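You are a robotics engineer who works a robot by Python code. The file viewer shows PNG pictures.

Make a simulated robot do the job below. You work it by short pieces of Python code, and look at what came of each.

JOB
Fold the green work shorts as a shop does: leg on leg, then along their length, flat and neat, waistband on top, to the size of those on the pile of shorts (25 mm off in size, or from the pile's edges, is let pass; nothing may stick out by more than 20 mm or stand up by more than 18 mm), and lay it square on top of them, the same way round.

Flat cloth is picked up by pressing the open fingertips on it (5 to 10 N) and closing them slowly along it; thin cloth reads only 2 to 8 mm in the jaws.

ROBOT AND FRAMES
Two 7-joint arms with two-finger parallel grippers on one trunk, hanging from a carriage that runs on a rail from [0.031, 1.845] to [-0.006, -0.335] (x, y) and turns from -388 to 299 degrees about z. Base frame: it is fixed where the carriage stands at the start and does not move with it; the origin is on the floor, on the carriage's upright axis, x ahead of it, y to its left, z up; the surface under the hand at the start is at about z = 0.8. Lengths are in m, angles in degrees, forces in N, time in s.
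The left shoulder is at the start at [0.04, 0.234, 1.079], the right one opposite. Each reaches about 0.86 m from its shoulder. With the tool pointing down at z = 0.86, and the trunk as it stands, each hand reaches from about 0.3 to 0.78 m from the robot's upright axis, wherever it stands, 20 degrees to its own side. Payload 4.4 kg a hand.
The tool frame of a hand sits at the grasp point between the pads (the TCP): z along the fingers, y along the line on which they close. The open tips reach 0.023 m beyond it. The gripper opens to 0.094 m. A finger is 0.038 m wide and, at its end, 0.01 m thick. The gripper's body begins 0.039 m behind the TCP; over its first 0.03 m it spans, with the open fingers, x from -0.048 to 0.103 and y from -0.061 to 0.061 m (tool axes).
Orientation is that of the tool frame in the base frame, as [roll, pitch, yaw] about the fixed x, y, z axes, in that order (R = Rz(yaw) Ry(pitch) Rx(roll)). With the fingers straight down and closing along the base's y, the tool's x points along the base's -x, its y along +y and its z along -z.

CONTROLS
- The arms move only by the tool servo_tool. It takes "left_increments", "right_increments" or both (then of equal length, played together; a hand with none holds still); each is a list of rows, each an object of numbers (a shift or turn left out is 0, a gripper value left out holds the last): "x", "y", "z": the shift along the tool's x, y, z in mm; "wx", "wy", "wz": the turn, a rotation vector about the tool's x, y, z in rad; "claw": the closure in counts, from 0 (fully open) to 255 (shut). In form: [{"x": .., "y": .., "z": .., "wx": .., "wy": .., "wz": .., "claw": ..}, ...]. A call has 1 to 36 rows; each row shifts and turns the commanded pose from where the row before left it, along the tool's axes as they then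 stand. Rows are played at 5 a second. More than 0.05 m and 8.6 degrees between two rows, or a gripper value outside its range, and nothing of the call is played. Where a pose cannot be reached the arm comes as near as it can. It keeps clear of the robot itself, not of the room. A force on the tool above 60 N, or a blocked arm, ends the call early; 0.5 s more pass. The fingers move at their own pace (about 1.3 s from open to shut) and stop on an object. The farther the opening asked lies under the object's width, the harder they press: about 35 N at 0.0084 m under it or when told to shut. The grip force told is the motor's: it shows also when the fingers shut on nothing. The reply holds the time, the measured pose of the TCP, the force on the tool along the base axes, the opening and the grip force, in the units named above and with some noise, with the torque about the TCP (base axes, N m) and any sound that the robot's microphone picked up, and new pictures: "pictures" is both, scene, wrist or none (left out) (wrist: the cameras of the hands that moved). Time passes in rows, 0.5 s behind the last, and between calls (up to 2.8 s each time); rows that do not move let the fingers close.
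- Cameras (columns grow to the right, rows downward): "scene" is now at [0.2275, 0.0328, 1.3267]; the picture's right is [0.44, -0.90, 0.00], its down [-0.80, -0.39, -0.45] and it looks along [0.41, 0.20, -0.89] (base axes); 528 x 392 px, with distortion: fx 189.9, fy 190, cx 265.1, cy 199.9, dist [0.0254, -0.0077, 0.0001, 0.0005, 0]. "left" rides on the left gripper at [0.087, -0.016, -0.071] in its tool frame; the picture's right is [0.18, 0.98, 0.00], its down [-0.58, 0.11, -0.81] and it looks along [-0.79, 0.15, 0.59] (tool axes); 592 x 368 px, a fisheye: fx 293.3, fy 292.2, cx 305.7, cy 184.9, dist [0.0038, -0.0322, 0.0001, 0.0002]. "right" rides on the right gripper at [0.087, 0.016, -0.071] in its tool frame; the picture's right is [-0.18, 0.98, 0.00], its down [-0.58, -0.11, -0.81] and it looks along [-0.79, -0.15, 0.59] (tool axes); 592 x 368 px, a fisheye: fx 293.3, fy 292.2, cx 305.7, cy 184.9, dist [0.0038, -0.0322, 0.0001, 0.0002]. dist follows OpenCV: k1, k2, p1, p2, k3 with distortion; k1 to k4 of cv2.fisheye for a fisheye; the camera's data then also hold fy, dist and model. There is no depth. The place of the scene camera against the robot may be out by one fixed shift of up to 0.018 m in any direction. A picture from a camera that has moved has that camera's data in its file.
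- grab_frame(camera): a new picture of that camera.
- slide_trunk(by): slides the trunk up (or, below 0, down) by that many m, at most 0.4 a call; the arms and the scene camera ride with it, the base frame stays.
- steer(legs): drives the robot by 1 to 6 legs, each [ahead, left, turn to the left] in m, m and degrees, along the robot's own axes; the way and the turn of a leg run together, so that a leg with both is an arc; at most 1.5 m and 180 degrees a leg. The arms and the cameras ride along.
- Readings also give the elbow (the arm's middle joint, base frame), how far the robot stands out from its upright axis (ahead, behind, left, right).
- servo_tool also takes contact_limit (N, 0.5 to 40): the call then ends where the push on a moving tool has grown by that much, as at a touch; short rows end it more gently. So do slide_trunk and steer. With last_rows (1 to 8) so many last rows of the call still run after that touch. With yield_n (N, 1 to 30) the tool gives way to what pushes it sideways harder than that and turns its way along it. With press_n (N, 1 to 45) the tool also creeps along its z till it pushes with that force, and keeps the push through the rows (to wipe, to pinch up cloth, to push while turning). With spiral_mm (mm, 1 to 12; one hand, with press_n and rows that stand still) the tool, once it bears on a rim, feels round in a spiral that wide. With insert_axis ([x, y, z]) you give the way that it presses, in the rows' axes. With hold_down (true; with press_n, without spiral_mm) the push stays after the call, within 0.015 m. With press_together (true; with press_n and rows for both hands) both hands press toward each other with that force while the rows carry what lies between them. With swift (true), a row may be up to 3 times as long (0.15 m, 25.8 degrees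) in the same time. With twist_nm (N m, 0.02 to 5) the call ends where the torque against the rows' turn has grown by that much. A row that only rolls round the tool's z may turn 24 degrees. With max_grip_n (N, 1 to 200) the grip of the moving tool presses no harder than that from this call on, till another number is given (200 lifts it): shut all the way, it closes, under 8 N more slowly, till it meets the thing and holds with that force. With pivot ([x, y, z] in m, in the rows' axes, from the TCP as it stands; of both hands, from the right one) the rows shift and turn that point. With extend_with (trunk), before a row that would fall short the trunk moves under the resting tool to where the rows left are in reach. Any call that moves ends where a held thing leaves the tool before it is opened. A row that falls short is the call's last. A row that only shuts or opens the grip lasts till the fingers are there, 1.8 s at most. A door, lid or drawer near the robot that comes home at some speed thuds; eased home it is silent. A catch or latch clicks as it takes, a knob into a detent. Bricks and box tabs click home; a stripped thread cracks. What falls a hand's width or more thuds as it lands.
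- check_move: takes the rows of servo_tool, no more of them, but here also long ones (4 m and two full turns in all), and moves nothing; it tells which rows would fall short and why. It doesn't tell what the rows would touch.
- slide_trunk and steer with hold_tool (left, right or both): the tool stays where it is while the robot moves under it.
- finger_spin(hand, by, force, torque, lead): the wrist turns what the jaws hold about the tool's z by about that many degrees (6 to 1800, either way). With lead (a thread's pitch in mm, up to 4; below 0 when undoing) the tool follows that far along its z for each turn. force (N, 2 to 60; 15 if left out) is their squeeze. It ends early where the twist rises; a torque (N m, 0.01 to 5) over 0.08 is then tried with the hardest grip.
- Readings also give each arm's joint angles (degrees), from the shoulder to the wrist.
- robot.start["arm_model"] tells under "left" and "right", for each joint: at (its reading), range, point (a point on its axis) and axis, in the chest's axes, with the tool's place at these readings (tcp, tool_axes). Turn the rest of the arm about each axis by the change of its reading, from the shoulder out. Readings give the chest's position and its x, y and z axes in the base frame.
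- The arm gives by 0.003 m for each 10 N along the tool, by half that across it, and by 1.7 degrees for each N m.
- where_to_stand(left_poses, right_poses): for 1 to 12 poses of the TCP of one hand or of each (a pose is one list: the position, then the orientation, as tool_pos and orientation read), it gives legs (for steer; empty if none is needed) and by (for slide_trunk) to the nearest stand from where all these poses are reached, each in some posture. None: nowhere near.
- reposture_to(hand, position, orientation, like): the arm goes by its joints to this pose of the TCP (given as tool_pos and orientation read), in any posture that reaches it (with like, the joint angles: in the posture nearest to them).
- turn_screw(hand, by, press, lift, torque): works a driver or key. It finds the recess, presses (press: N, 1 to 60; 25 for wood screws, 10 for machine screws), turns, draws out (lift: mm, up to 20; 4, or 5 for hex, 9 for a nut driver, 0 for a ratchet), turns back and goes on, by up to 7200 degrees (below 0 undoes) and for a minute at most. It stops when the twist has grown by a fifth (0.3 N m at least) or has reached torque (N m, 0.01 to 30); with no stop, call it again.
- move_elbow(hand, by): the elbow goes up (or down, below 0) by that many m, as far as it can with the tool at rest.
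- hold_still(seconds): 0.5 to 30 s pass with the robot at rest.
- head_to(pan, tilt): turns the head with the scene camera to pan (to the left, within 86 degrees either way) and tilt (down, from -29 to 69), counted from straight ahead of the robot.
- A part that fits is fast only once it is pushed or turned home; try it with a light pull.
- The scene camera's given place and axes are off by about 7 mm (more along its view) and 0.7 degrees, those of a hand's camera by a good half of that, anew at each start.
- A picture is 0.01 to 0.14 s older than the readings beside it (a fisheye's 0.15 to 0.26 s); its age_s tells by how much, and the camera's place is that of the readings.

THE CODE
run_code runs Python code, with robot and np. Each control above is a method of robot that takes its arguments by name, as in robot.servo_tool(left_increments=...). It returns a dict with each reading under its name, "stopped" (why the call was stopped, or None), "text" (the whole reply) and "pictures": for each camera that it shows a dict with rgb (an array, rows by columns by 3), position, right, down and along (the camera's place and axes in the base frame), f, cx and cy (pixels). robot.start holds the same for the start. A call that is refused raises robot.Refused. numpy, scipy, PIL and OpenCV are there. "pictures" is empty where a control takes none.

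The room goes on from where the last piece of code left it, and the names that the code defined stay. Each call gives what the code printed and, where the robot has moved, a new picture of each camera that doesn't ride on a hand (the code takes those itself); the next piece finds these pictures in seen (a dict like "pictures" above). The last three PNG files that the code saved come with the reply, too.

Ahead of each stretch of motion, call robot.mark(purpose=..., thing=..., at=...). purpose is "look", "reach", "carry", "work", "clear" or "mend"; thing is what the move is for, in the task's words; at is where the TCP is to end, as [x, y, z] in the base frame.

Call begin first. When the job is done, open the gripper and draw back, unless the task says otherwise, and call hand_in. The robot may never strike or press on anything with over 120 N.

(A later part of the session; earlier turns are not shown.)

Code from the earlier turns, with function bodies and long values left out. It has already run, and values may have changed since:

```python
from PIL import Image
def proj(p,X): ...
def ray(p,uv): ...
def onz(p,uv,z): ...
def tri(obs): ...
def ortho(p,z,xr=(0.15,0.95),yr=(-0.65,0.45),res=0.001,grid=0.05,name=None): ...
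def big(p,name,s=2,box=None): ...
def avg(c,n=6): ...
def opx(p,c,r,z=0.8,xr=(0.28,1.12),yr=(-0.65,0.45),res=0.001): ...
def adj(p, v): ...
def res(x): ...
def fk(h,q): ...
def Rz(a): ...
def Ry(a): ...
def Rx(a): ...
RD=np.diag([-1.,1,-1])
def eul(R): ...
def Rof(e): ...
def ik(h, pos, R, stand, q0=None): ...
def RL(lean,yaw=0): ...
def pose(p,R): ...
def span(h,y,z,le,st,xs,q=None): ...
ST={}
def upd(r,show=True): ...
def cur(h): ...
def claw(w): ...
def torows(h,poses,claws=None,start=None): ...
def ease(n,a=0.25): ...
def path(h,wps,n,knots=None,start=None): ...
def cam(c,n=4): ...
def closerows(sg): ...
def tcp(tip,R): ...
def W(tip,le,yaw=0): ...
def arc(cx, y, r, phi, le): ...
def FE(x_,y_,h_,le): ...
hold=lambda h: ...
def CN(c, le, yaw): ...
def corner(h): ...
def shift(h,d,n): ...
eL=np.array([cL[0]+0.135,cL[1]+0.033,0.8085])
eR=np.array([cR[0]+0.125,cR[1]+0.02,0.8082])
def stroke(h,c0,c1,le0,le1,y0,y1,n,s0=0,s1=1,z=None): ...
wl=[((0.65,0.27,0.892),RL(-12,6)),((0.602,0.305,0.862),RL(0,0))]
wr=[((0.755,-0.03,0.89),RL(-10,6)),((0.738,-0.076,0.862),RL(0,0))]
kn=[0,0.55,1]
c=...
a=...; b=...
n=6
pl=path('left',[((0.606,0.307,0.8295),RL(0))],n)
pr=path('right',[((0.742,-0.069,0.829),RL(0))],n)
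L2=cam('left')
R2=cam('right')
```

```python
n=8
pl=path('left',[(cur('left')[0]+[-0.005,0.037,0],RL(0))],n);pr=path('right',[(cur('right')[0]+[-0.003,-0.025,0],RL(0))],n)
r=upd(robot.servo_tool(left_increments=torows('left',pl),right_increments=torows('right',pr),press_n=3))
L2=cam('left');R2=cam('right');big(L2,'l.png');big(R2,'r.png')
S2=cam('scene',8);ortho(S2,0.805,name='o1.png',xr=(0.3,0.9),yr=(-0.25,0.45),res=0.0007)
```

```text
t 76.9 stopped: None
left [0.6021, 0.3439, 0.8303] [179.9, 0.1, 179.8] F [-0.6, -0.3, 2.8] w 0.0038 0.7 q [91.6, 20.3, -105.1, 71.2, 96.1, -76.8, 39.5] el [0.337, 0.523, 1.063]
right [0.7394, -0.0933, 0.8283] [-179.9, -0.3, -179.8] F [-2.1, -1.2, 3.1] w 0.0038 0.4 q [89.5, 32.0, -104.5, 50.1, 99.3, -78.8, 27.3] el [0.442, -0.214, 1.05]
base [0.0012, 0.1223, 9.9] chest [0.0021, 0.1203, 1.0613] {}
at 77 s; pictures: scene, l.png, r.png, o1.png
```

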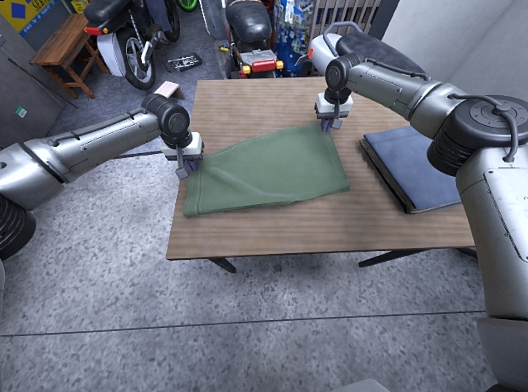

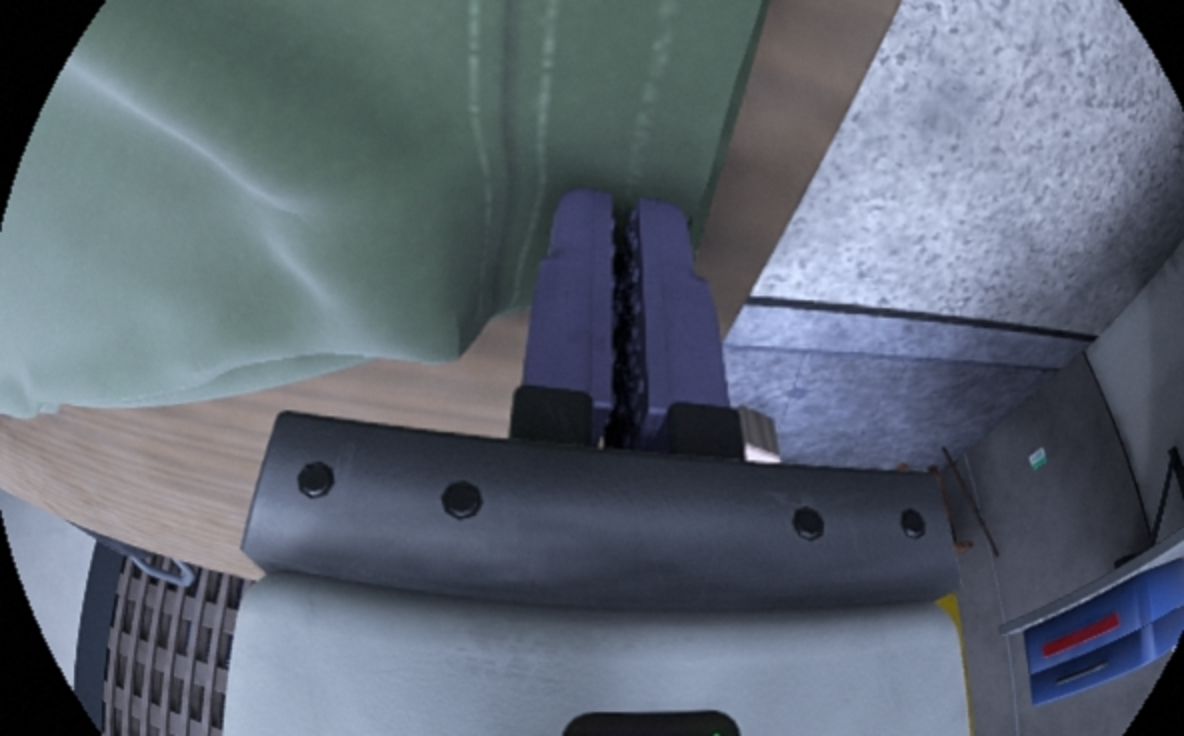

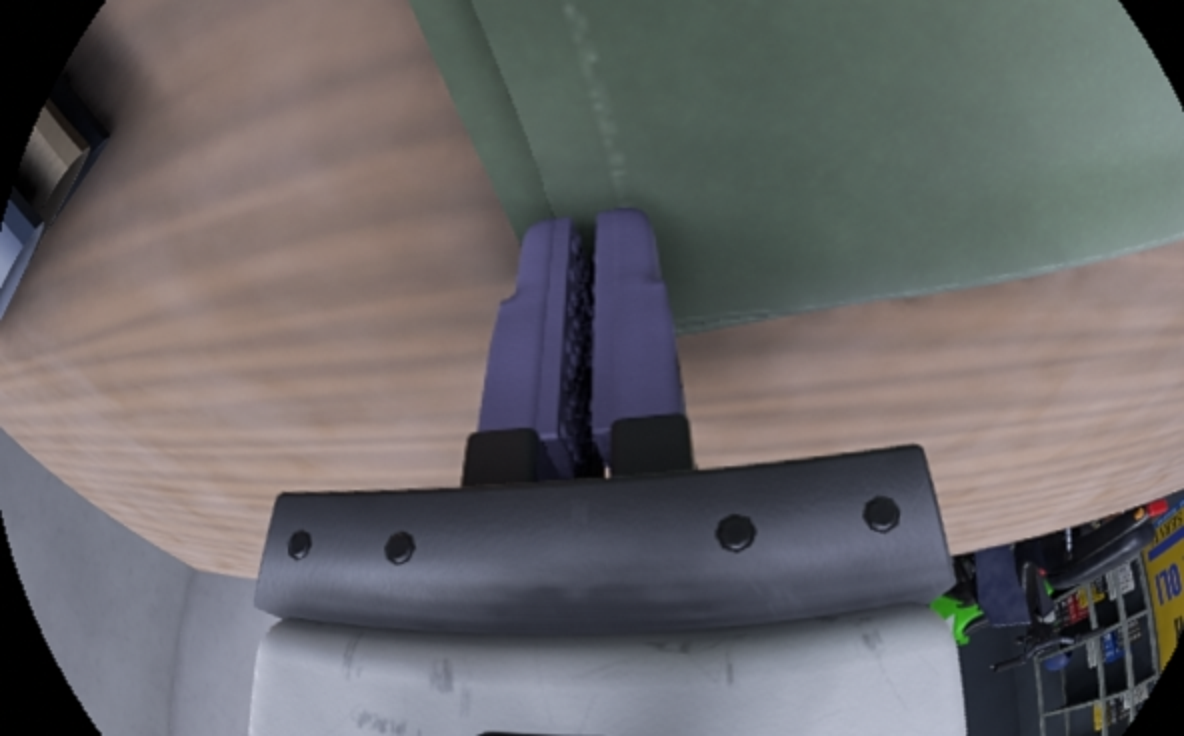

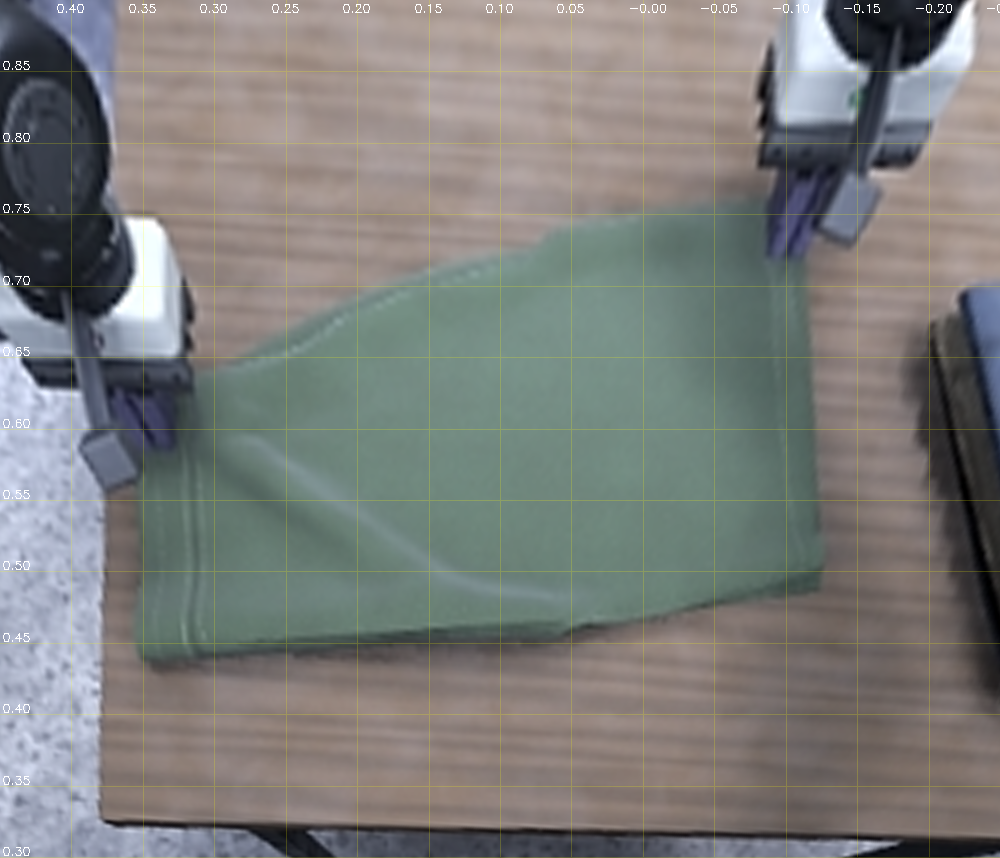

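```python
YP=10.5
wv=Rz(YP)@np.array([1.,0,0]);cv_=Rz(YP)@np.array([0,1.,0])
P0=np.array([0.404,-0.252,0.837])  # near left corner of the pile's top
def RP(tilt,yaw=YP-90):
    # closing along the pile's length, fingers tilted away from the robot
    return Rz(yaw+90)@Ry(-tilt)@Rz(-90)@RD
print(RP(60)[:,2],RP(0)[:,0],RP(0)[:,1])
def PP(s,t,h,tilt):
    R=RP(tilt);return (tcp(P0+wv*s-cv_*t+[0,0,h],R),R)
for stp in [(-0.335,10,1.36),(-0.335,0,1.36),(-0.30,-10,1.36),(-0.335,0,1.25)]:
  print(stp)
  ql=np.array(ST['left_joint angles']);qr=np.array(ST['right_joint angles'])
  seq=[(((0.485,0.083,0.83),RL(0,2)),((0.695,0.089,0.83),RL(0,2)),(0.12,10,1.06)),
     (((0.50,0.15,1.13),RL(0,-35)),((0.67,0.03,1.13),RL(0,-35)),(0.12,10,1.36)),
     (((0.62,-0.22,1.15),RP(15)),((0.66,-0.43,1.15),RP(15)),stp)]+[(PP(s,0.035,h,ti),PP(s,0.245,h,ti),stp) for s,h,ti in [(0.35,0.28,35),(0.25,0.2,35),(0.13,0.11,45),(0.02,0.025,60),(-0.04,0.05,60)]]
  for a,b,st in seq:
    ql,el,El=ik('left',*a,st,ql);qr,er,Er=ik('right',*b,st,qr)
    print(ql.round(),round(el,1),El.round(2),qr.round(),round(er,1),Er.round(2))
```

```text
[ 0.8515  0.1578 -0.5   ] [-0.1822  0.9833  0.    ] [0.9833 0.1822 0.    ]
(-0.335, 10, 1.36)
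[  92.   -2. -104.   85.   94.  -76.   78.] 0.0 [0.38 0.38 1.07] [  90.   18. -105.   57.   98.  -78.   46.] 0.0 [ 0.46 -0.13  1.05]
[  93.    7. -104.   89.   93.  -76.   36.] 0.0 [0.37 0.44 1.37] [  93.   29. -107.   71.   98.  -76.   86.] 0.0 [ 0.45 -0.2   1.37]
[  95.    9. -108.   72.   86.  -69.  -24.] 0.0 [ 0.36 -0.    1.38] [  94.   35. -106.   85.   83.  -67.  142.] 0.0 [ 0.43 -0.69  1.38]
[  89.   -5. -112.   40.   76.  -53.  -33.] 0.0 [ 0.37 -0.09  1.34] [  89.   28. -106.   63.   72.  -48.  136.] 0.0 [ 0.44 -0.65  1.35]
[  87.    4. -116.   71.   56.  -56.   -3.] 0.0 [ 0.36 -0.03  1.33] [  82.   39. -107.   87.   50.  -50.  158.] 0.0 [ 0.41 -0.71  1.31]
[  76.    7. -121.   91.   25.  -71.   25.] 0.0 [ 0.34 -0.02  1.25] [ 48.  48. -83. 106.  10. -58. 170.] 0.0 [ 0.32 -0.78  1.18]
[  61.    1. -132.   91.    0.  -90.   42.] 0.0 [ 0.31 -0.06  1.16] [  0.  40. -47. 106. -35. -47. 170.] 0.0 [ 0.13 -0.77  1.06]
[  60.    1. -132.  101.   -0. -101.   42.] 0.0 [ 0.31 -0.06  1.15] [ -9.  43. -45. 117. -38. -51. 170.] 0.0 [ 0.09 -0.8   1.07]
(-0.335, 0, 1.36)
[  92.   -2. -104.   85.   94.  -76.   78.] 0.0 [0.38 0.38 1.07] [  90.   18. -105.   57.   98.  -78.   46.] 0.0 [ 0.46 -0.13  1.05]
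[  93.    7. -104.   89.   93.  -76.   36.] 0.0 [0.37 0.44 1.37] [  93.   29. -107.   71.   98.  -76.   86.] 0.0 [ 0.45 -0.2   1.37]
[  97.   24. -110.   84.   84.  -69.  -16.] 0.0 [0.39 0.02 1.39] [  94.   20. -106.   73.   87.  -66.  134.] 0.0 [ 0.4  -0.67  1.37]
[  93.   13. -114.   60.   70.  -55.  -19.] 0.0 [ 0.41 -0.05  1.36] [  87.   10. -105.   45.   81.  -46.  123.] 0.0 [ 0.41 -0.6   1.33]
[  88.   18. -117.   83.   52.  -60.    5.] 0.0 [ 0.4  -0.01  1.34] [  83.   24. -107.   76.   55.  -47.  151.] 0.0 [ 0.38 -0.69  1.31]
[  76.   17. -121.   99.   23.  -75.   31.] 0.0 [ 0.39 -0.02  1.26] [ 59.  36. -95.  98.  14. -54. 170.] 0.0 [ 0.31 -0.77  1.19]
[  61.    9. -131.   96.    1.  -96.   46.] 0.0 [ 0.35 -0.07  1.16] [ 15.  37. -63. 101. -31. -46. 170.] 0.0 [ 0.13 -0.77  1.06]
[  59.    7. -131.  105.    1. -107.   47.] 0.0 [ 0.34 -0.08  1.15] [  9.  42. -63. 113. -34. -52. 170.] 0.0 [ 0.09 -0.8   1.07]
(-0.3, -10, 1.36)
[  92.   -2. -104.   85.   94.  -76.   78.] 0.0 [0.38 0.38 1.07] [  90.   18. -105.   57.   98.  -78.   46.] 0.0 [ 0.46 -0.13  1.05]
[  93.    7. -104.   89.   93.  -76.   36.] 0.0 [0.37 0.44 1.37] [  93.   29. -107.   71.   98.  -76.   86.] 0.0 [ 0.45 -0.2   1.37]
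[  99.   33. -112.   93.   81.  -70.   -8.] 0.0 [0.43 0.05 1.4 ] [  92.    8. -105.   61.   91.  -66.  124.] 0.0 [ 0.36 -0.63  1.37]
[  95.   24. -116.   71.   65.  -58.   -9.] 0.0 [ 0.44 -0.01  1.38] [ 83. -12. -98.  10.  93. -47.  93.] 3.4 [ 0.36 -0.49  1.31]
[  90.   27. -118.   90.   50.  -64.   13.] 0.0 [0.44 0.01 1.34] [  80.   13. -102.   65.   61.  -45.  137.] 0.0 [ 0.34 -0.66  1.29]
[  77.   22. -123.  103.   25.  -81.   38.] 0.0 [ 0.43 -0.02  1.26] [ 61.  28. -95.  91.  18. -48. 161.] 0.0 [ 0.26 -0.74  1.19]
[  61.   10. -132.   98.    7. -102.   53.] 0.0 [ 0.39 -0.09  1.16] [ 26.  34. -74.  96. -27. -40. 170.] 0.0 [ 0.11 -0.75  1.07]
[  59.    8. -131.  106.    7. -113.   54.] 0.0 [ 0.38 -0.1   1.15] [ 21.  42. -74. 109. -29. -46. 170.] 0.0 [ 0.07 -0.78  1.08]
(-0.335, 0, 1.25)
[  92.   -2. -104.   85.   94.  -76.   78.] 0.0 [0.38 0.38 1.07] [  90.   18. -105.   57.   98.  -78.   46.] 0.0 [ 0.46 -0.13  1.05]
[  93.    7. -104.   89.   93.  -76.   36.] 0.0 [0.37 0.44 1.37] [  93.   29. -107.   71.   98.  -76.   86.] 0.0 [ 0.45 -0.2   1.37]
[ 104.   25. -103.   84.   90.  -79.  -20.] 0.0 [0.38 0.03 1.33] [ 103.   20. -104.   73.   95.  -74.  132.] 0.0 [ 0.39 -0.67  1.33]
[ 101.   15. -108.   62.   75.  -64.  -25.] 0.0 [ 0.4  -0.04  1.31] [  97.   11. -104.   48.   86.  -54.  121.] 0.0 [ 0.41 -0.61  1.29]
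[  98.   21. -111.   89.   61.  -67.   -1.] 0.0 [0.39 0.01 1.29] [  95.   26. -108.   82.   66.  -53.  148.] 0.0 [ 0.38 -0.71  1.27]
[  87.   21. -117.  110.   33.  -81.   27.] 0.0 [0.39 0.01 1.22] [ 74.  40. -99. 110.  26. -61. 170.] 0.0 [ 0.33 -0.79  1.16]
[  72.   11. -128.  114.    9. -105.   44.] 0.0 [ 0.38 -0.05  1.12] [ 31.  46. -75. 120. -18. -62. 170.] 0.0 [ 0.19 -0.82  1.01]
[  79.    0. -136.  123.   21. -113.   60.] 0.0 [ 0.4  -0.12  1.16] [ 27.  51. -76. 131. -21. -68. 170.] 0.0 [ 0.16 -0.84  1.02]
at 77 s; pictures: none, as the robot has not moved
```

```python
ql=np.array(ST['left_joint angles']);qr=np.array([90,18,-105,57,98,-78,-134.])
for stp in [(-0.335,0,1.36)]:
  def fl(p):return (p[0],p[1]@Rz(180))
  seq=[(((0.485,0.083,0.83),RL(0,2)),((0.695,0.089,0.83),RL(0,2)),(0.12,10,1.06)),
     (((0.50,0.15,1.13),RL(0,-35)),((0.67,0.03,1.13),RL(0,-35)),(0.12,10,1.36)),
     (((0.62,-0.22,1.15),RP(15)),((0.66,-0.43,1.15),RP(15)),stp)]+[(PP(s,0.035,h,ti),PP(s,0.245,h,ti),stp) for s,h,ti in [(0.35,0.28,35),(0.25,0.2,35),(0.13,0.11,45),(0.02,0.025,60),(-0.04,0.05,60)]]
  for a,b,st in seq:
    ql,el,El=ik('left',*a,st,ql);qr,er,Er=ik('right',*fl(b),st,qr)
    print(ql.round(),round(el,1),El.round(2),qr.round(),round(er,1),Er.round(2))
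n=26
wl=[(cur('left')[0]+[0,0,0.025],RL(0)),((0.55,0.22,0.90),RL(0,1)),((0.49,0.083,0.885),RL(0,2))]
wr=[(cur('right')[0]+[0,0,0.025],RL(0,3)),((0.72,-0.01,0.905),RL(0,95)),((0.695,0.089,0.885),RL(0,182))]
pl=path('left',wl,n,[0,0.08,0.54,1]);pr=path('right',wr,n,[0,0.06,0.54,1])
# an even turn of the right hand
s=ease(n-2,0.08);ys=np.r_[0,0,s*182];pr=[(p,RL(0,y_)) for (p,_),y_ in zip(pr,ys)]
print(np.diff(ys).max())
cl=[None]*5+[claw(0.06)]*(n-5)
a,b=torows('left',pl,cl),torows('right',pr,cl)
c=robot.check_move(left_increments=a,right_increments=b);print(c['text'])
if c['text'].startswith('every'):
    robot.mark(purpose='reach',thing='the green work shorts',at=[0.49,0.083,0.829])
    r=upd(robot.servo_tool(left_increments=a,right_increments=b))
    L2=cam('left');R2=cam('right');big(L2,'l.png');big(R2,'r.png')
    S2=cam('scene',8);ortho(S2,0.805,name='o1.png',xr=(0.3,0.9),yr=(-0.25,0.45),res=0.0007)
```

```text
[  92.   -2. -104.   85.   94.  -76.   78.] 0.0 [0.38 0.38 1.07] [  90.   18. -105.   57.   98.  -78. -134.] 0.0 [ 0.46 -0.13  1.05]
[  93.    7. -104.   89.   93.  -76.   36.] 0.0 [0.37 0.44 1.37] [  93.   29. -107.   71.   98.  -76.  -94.] 0.0 [ 0.45 -0.2   1.37]
[  97.   24. -110.   84.   84.  -69.  -16.] 0.0 [0.39 0.02 1.39] [  94.   20. -106.   73.   87.  -66.  -46.] 0.0 [ 0.4  -0.67  1.37]
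[  93.   13. -114.   60.   70.  -55.  -19.] 0.0 [ 0.41 -0.05  1.36] [  87.   10. -105.   45.   81.  -46.  -57.] 0.0 [ 0.41 -0.6   1.34]
[  88.   18. -117.   83.   52.  -60.    5.] 0.0 [ 0.4  -0.01  1.34] [  83.   24. -107.   76.   55.  -47.  -29.] 0.0 [ 0.39 -0.69  1.31]
[  76.   17. -121.   99.   23.  -75.   31.] 0.0 [ 0.39 -0.02  1.26] [  65.   36. -102.   98.   14.  -53.   -4.] 0.0 [ 0.32 -0.76  1.22]
[  61.    9. -131.   96.    1.  -96.   46.] 0.0 [ 0.35 -0.07  1.16] [  45.   39. -105.  101.  -29.  -60.   19.] 0.0 [ 0.25 -0.78  1.14]
[  59.    7. -131.  105.    1. -107.   47.] 0.0 [ 0.34 -0.08  1.15] [  43.   45. -107.  113.  -33.  -67.   17.] 0.0 [ 0.22 -0.81  1.14]
8.025192019812494
every row is in reach
t 82.5 stopped: None
left [0.4903, 0.0835, 0.8848] [179.9, -0.2, -177.8] F [-0.6, 2.3, 0.3] w 0.0598 0.1 q [97.7, -1.8, -101.3, 83.9, 99.2, -79.6, 76.0] el [0.372, 0.383, 1.101]
right [0.6953, 0.0887, 0.8838] [179.9, 0.0, 2.2] F [-1.2, -0.1, 0.1] w 0.0598 0.1 q [92.2, 19.7, -97.0, 58.3, 95.0, -85.8, -133.6] el [0.457, -0.134, 1.067]
base [0.0012, 0.1223, 9.9] chest [0.0016, 0.1203, 1.0573] {}
at 83 s; pictures: scene, l.png, r.png, o1.png
```

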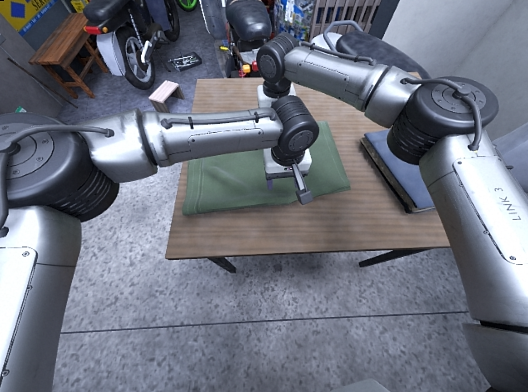

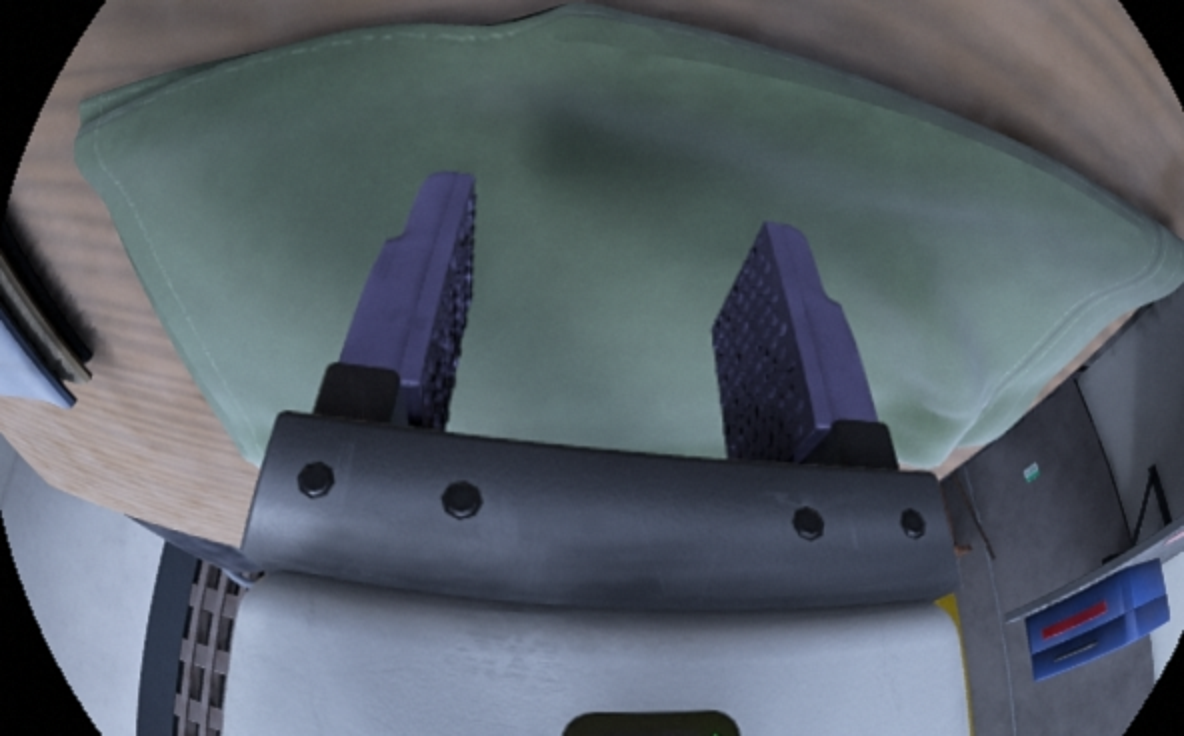

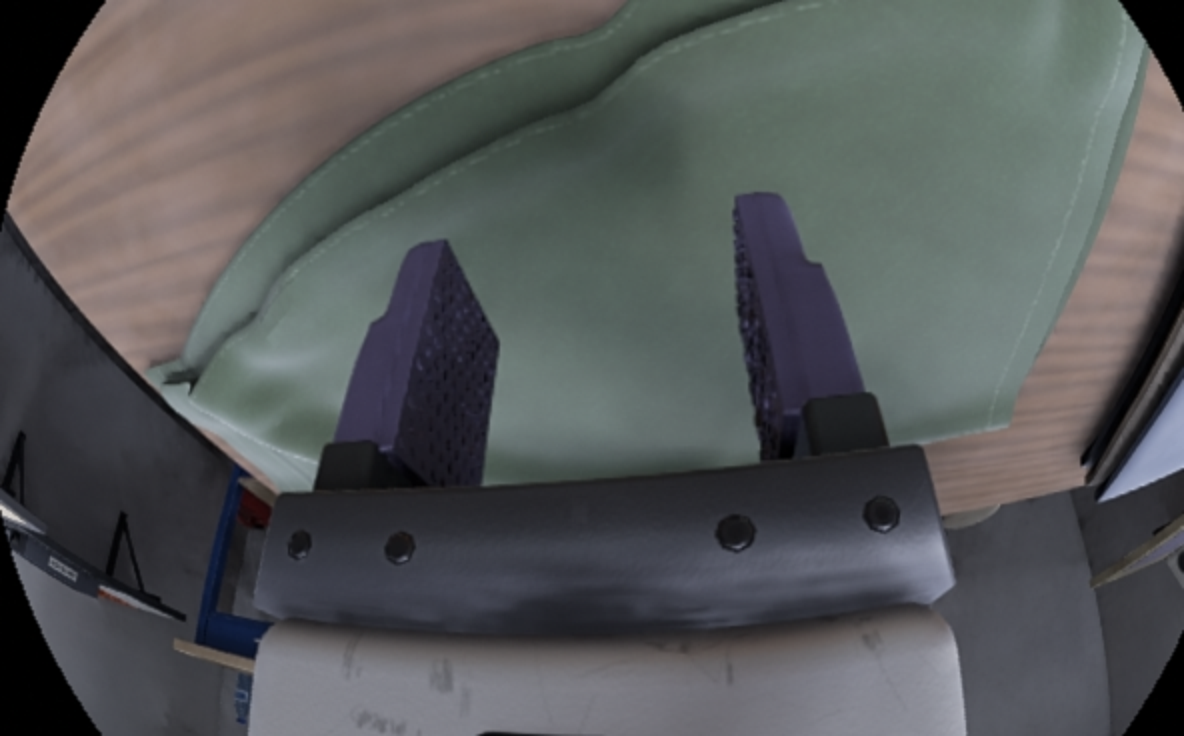

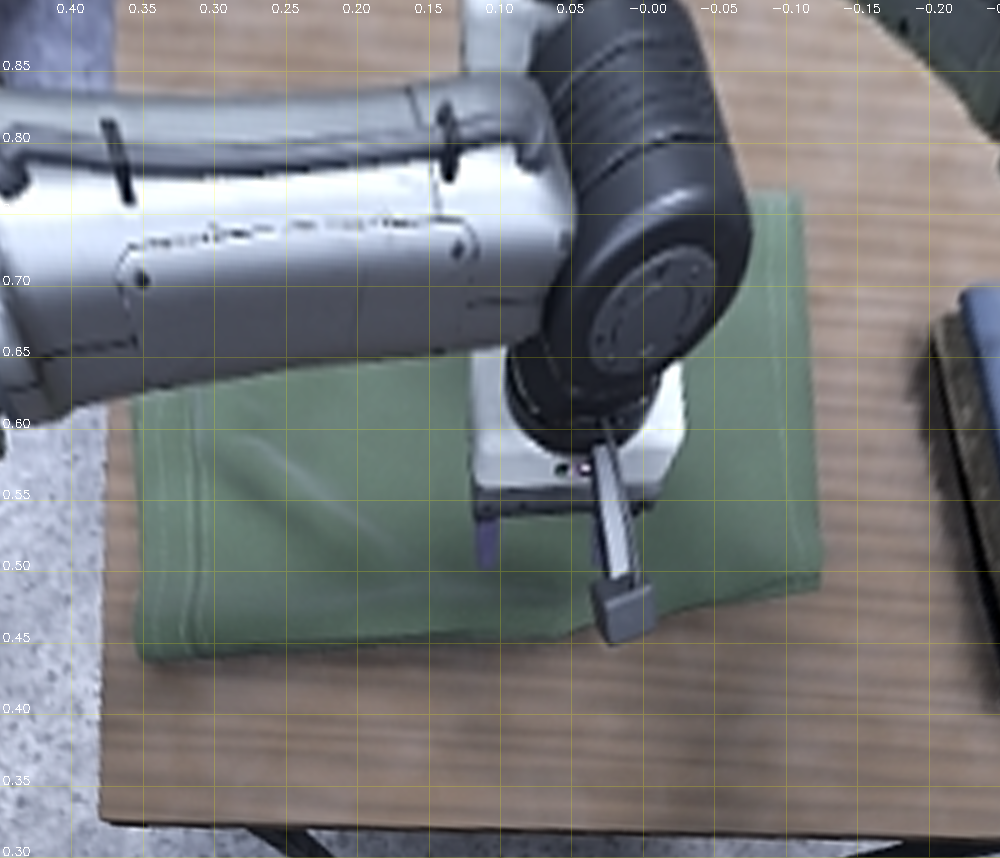

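```python
ortho(R2,0.804,name='o2.png',xr=(0.5,0.8),yr=(-0.15,0.40),res=0.0005,grid=0.02)
ortho(L2,0.806,name='o3.png',xr=(0.40,0.70),yr=(-0.15,0.40),res=0.0005,grid=0.02)
```

```text
at 83 s; pictures: o2.png, o3.png
```

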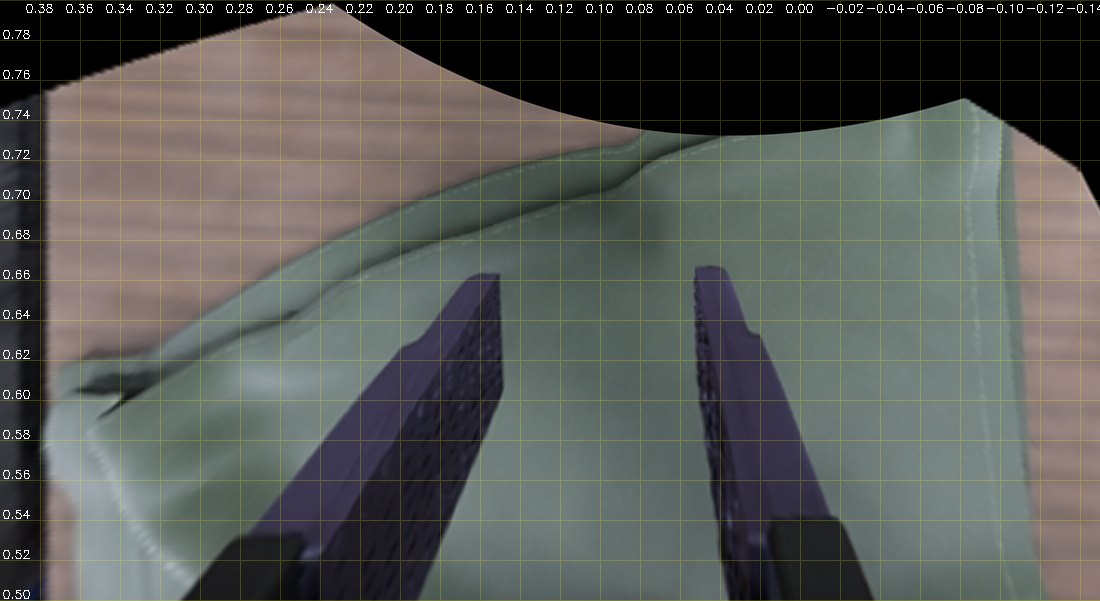

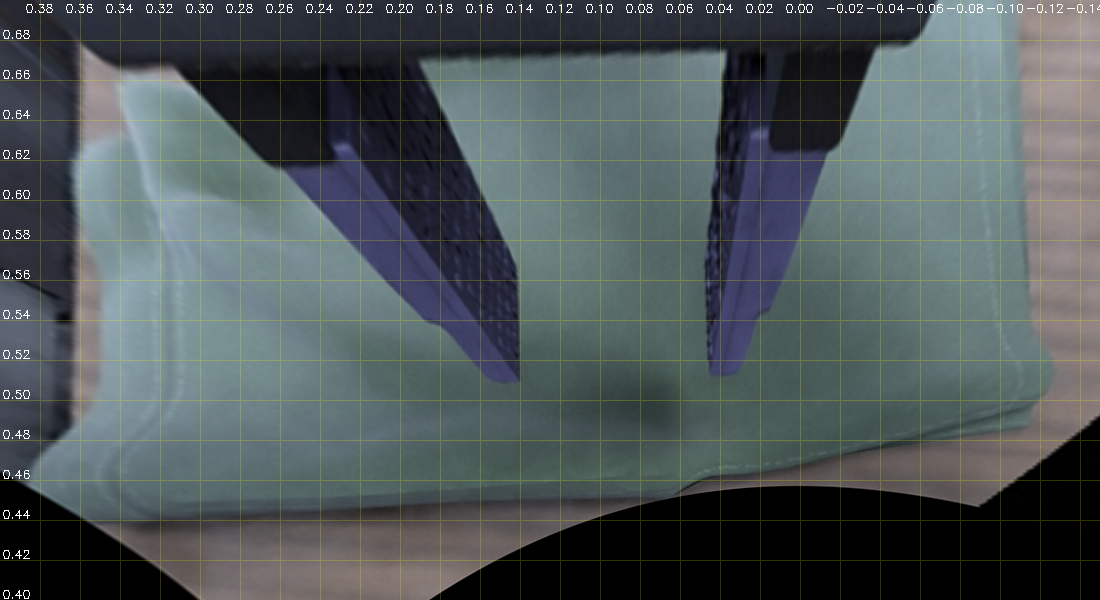

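```python
robot.mark(purpose='reach',thing='the green work shorts',at=[0.698,0.089,0.829])
n=7
pl=path('left',[((0.488,0.083,0.862),RL(0,2))],n);pr=path('right',[((0.683,0.091,0.8295),RL(0,182))],n)
r=upd(robot.servo_tool(left_increments=torows('left',pl),right_increments=torows('right',pr)))
rows=[{}]*3+torows('right',path('right',[(cur('right')[0]+[0.016,-0.002,0],cur('right')[1])],5))
r=upd(robot.servo_tool(right_increments=rows,press_n=3))
L2=cam('left');R2=cam('right');big(L2,'l.png');big(R2,'r.png')
ortho(R2,0.804,name='o2.png',xr=(0.5,0.8),yr=(-0.15,0.40),res=0.0005,grid=0.02)
```

```text
t 84.2 stopped: None
left [0.4882, 0.0831, 0.8624] [179.9, -0.2, -177.8] F [-1.6, 1.2, 1.0] w 0.0598 0.0 q [95.7, -1.9, -102.6, 84.1, 97.3, -78.1, 76.6] el [0.373, 0.382, 1.089]
right [0.6826, 0.0911, 0.83] [179.9, 0.0, 2.0] F [-1.9, -0.3, 2.7] w 0.0598 0.1 q [88.4, 20.5, -99.3, 61.5, 93.3, -80.7, -130.9] el [0.456, -0.139, 1.043]
base [0.0012, 0.1223, 9.9] chest [0.0016, 0.1203, 1.0581] {}
t 86.1 stopped: None
left [0.4881, 0.0831, 0.8625] [179.9, -0.2, -177.8] F [-1.6, 1.2, 1.1] w 0.0598 0.1 q [95.7, -1.9, -102.6, 84.1, 97.3, -78.1, 76.6] el [0.373, 0.382, 1.089]
right [0.6979, 0.0899, 0.8292] [179.9, 0.1, 2.0] F [-3.0, -0.6, 2.2] w 0.0598 0.1 q [87.8, 18.4, -98.6, 55.6, 93.6, -81.3, -134.6] el [0.457, -0.126, 1.039]
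base [0.0012, 0.1223, 9.9] chest [0.0016, 0.1204, 1.058] {}
at 86 s; pictures: scene, l.png, r.png, o2.png
```

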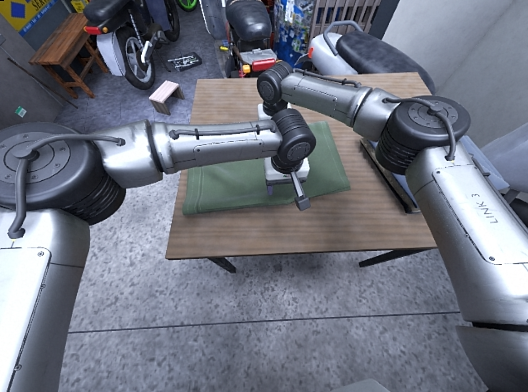

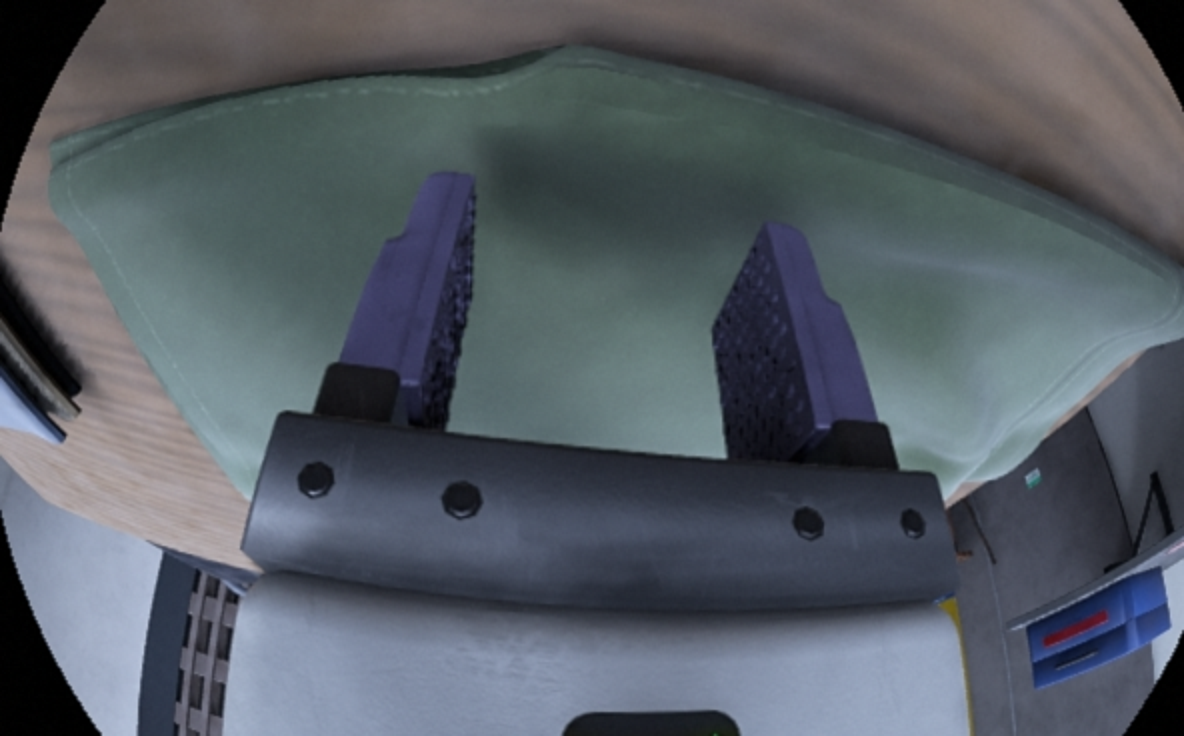

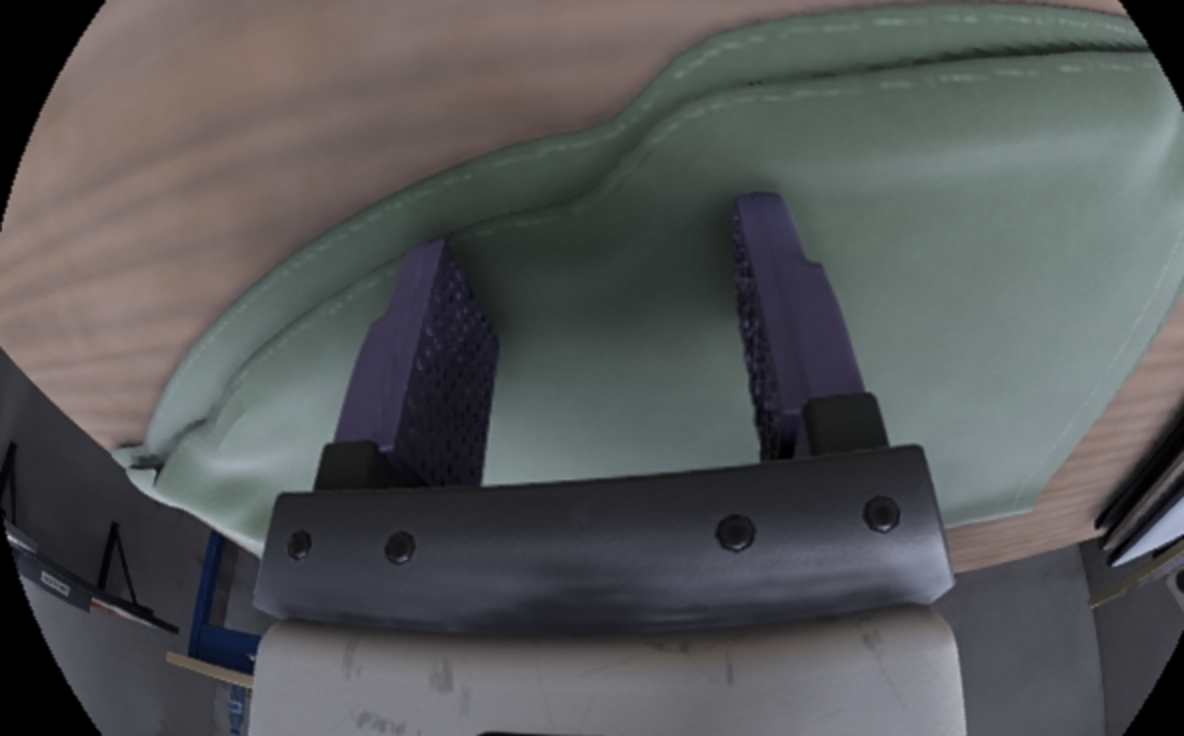

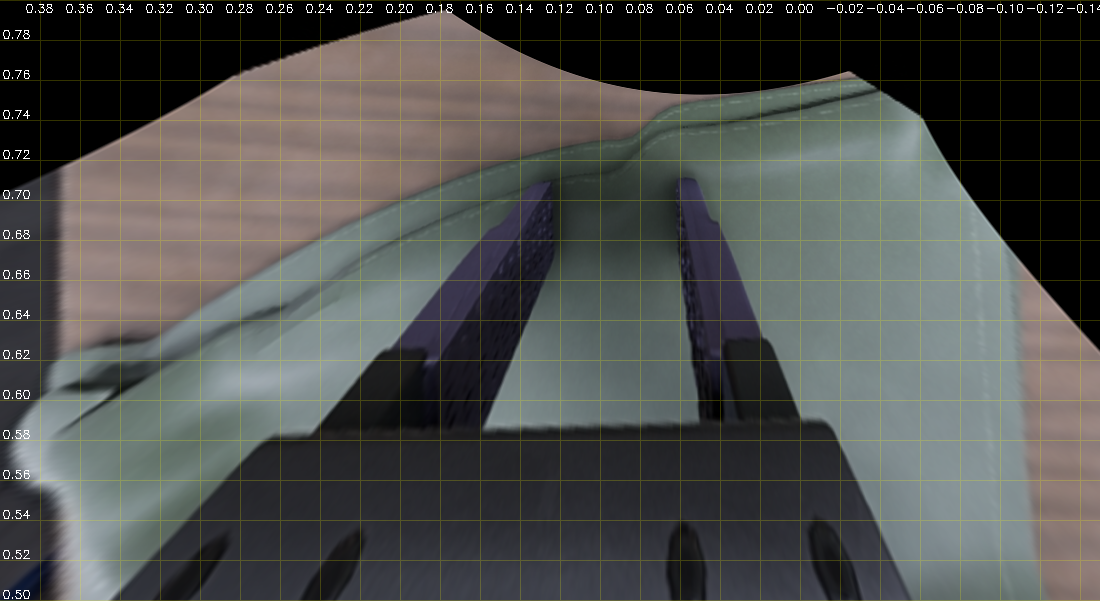

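```python
ortho(L2,0.806,name='o3.png',xr=(0.40,0.70),yr=(-0.15,0.40),res=0.0005,grid=0.02)
S2=cam('scene',8);ortho(S2,0.805,name='o1.png',xr=(0.3,0.9),yr=(-0.25,0.45),res=0.0007)
```

```text
at 86 s; pictures: o3.png, o1.png
```

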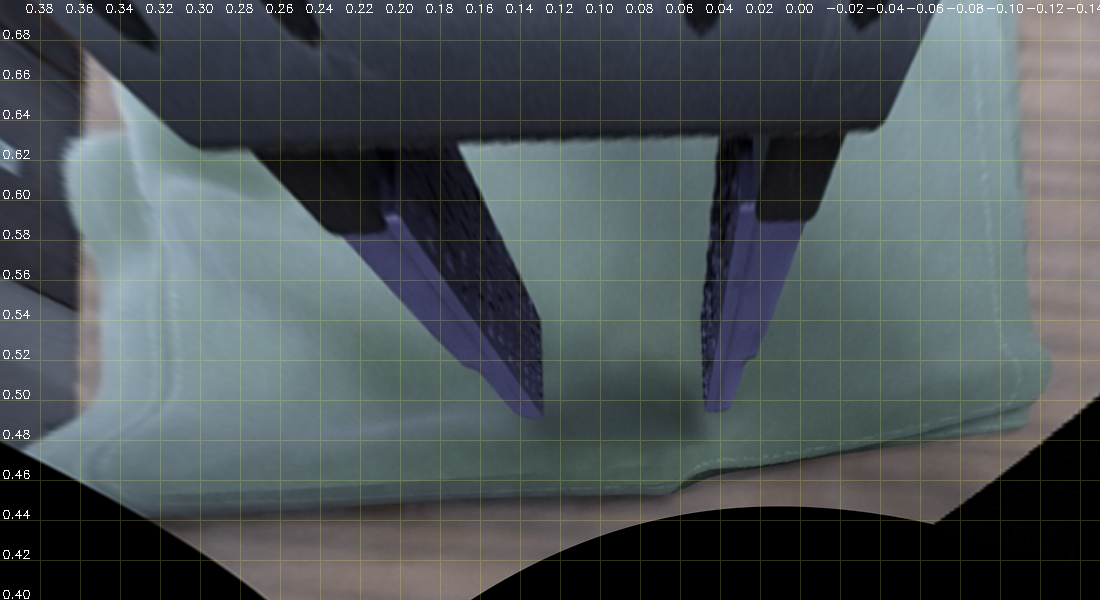

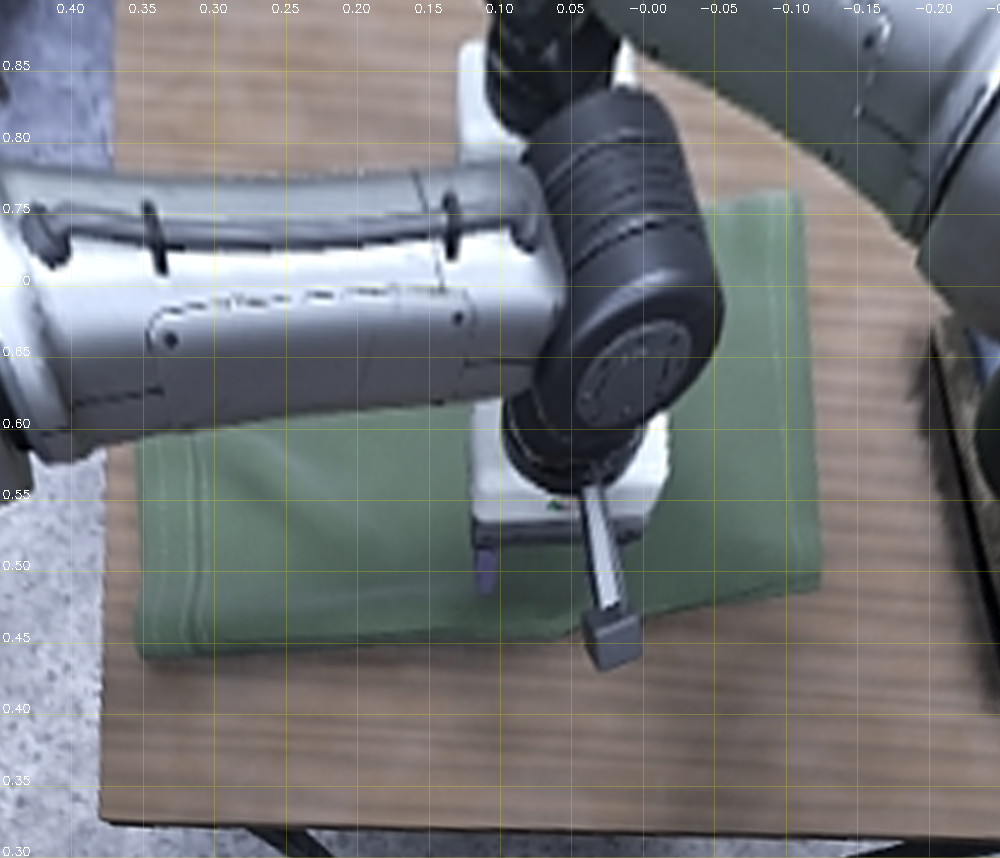

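```python
robot.mark(purpose='reach',thing='the green work shorts',at=[0.486,0.082,0.829])
n=5
pl=path('left',[((0.486,0.082,0.831),RL(0,2))],n)
r=upd(robot.servo_tool(left_increments=torows('left',pl)),False)
r=upd(robot.servo_tool(left_increments=[{}]*6,right_increments=[{}]*6,press_n=9))
rows=[{'claw':claw(w)} for w in np.arange(0.056,0.0399,-0.004)]
r=upd(robot.servo_tool(left_increments=rows,right_increments=rows,press_n=9))
L2=cam('left');R2=cam('right');big(L2,'l.png');big(R2,'r.png')
```

```text
t 88.9 stopped: None
left [0.4864, 0.0816, 0.8281] [179.9, -0.2, -178.3] F [-2.2, 2.5, 9.3] w 0.0598 0.1 q [93.3, -2.7, -105.4, 83.5, 95.3, -75.1, 76.5] el [0.374, 0.377, 1.072]
right [0.6983, 0.0898, 0.8277] [179.9, 0.1, 2.0] F [-6.3, -2.5, 9.2] w 0.0598 0.1 q [87.6, 18.4, -98.6, 55.5, 93.4, -81.2, -134.7] el [0.457, -0.125, 1.039]
base [0.0012, 0.1223, 9.9] chest [0.0018, 0.1203, 1.0588] {}
t 91.3 stopped: None
left [0.4874, 0.0814, 0.8281] [180.0, 0.1, -178.4] F [0.2, 1.1, 8.6] w 0.04 1.4 q [93.2, -2.7, -105.3, 83.6, 95.0, -75.0, 76.5] el [0.374, 0.378, 1.071]
right [0.6999, 0.0895, 0.8277] [180.0, -0.2, 1.8] F [-4.8, -1.8, 8.1] w 0.0401 1.8 q [87.5, 18.5, -98.4, 55.7, 93.2, -80.9, -134.4] el [0.457, -0.126, 1.038]
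base [0.0012, 0.1223, 9.9] chest [0.0026, 0.1204, 1.0588] {}
at 91 s; pictures: scene, l.png, r.png
```

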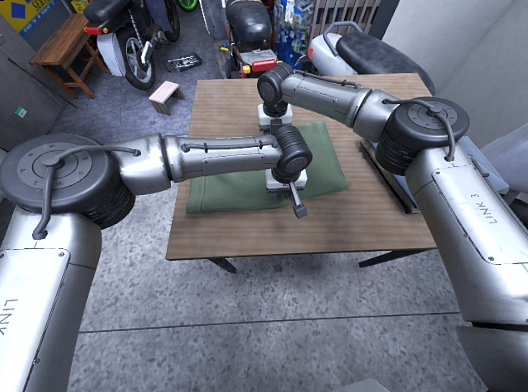

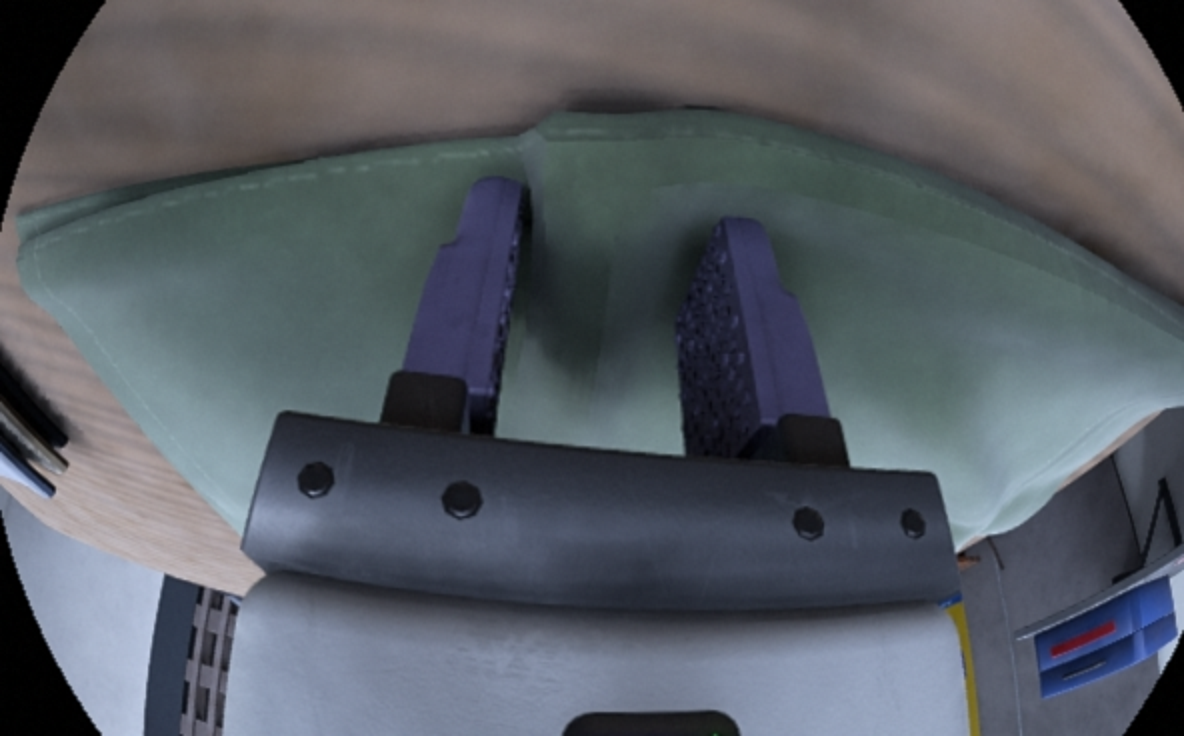

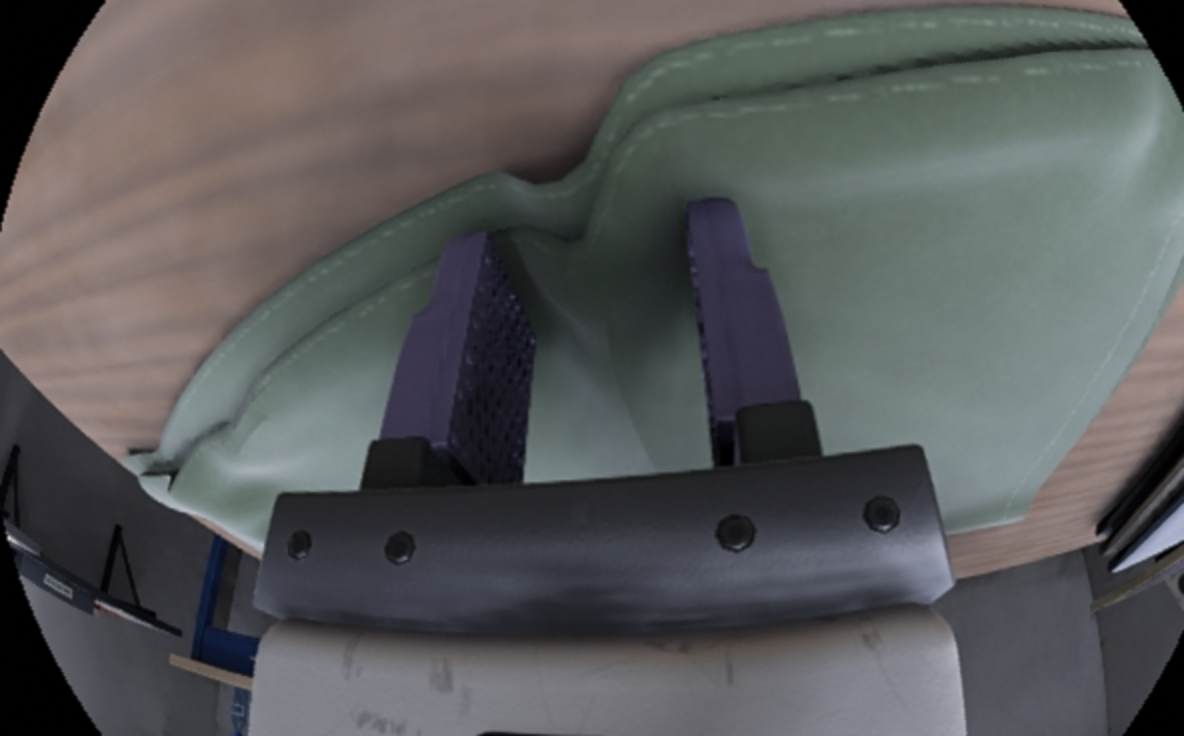

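```python
rows=[{'claw':claw(w)} for w in np.arange(0.036,0.0159,-0.004)]+[{'claw':255},{},{}]
r=upd(robot.servo_tool(left_increments=rows,right_increments=rows,press_n=9))
L2=cam('left');R2=cam('right');big(L2,'l.png');big(R2,'r.png')
S2=cam('scene',8);ortho(S2,0.805,name='o1.png',xr=(0.3,0.9),yr=(-0.25,0.45),res=0.0007)
```

```text
t 95.8 stopped: None
left [0.4884, 0.081, 0.8287] [-179.5, 0.3, -178.1] F [4.2, 1.0, 9.3] w 0.0079 22.8 q [93.1, -2.4, -105.1, 83.8, 94.7, -74.7, 76.9] el [0.374, 0.38, 1.071]
right [0.7, 0.0883, 0.8277] [-179.9, -0.2, 1.9] F [-7.0, -4.9, 10.5] w 0.0088 22.6 q [87.4, 18.6, -98.2, 55.8, 93.0, -80.9, -134.5] el [0.457, -0.127, 1.038]
base [0.0012, 0.1223, 9.9] chest [0.0028, 0.1197, 1.0588] {}
at 96 s; pictures: scene, l.png, r.png, o1.png
```

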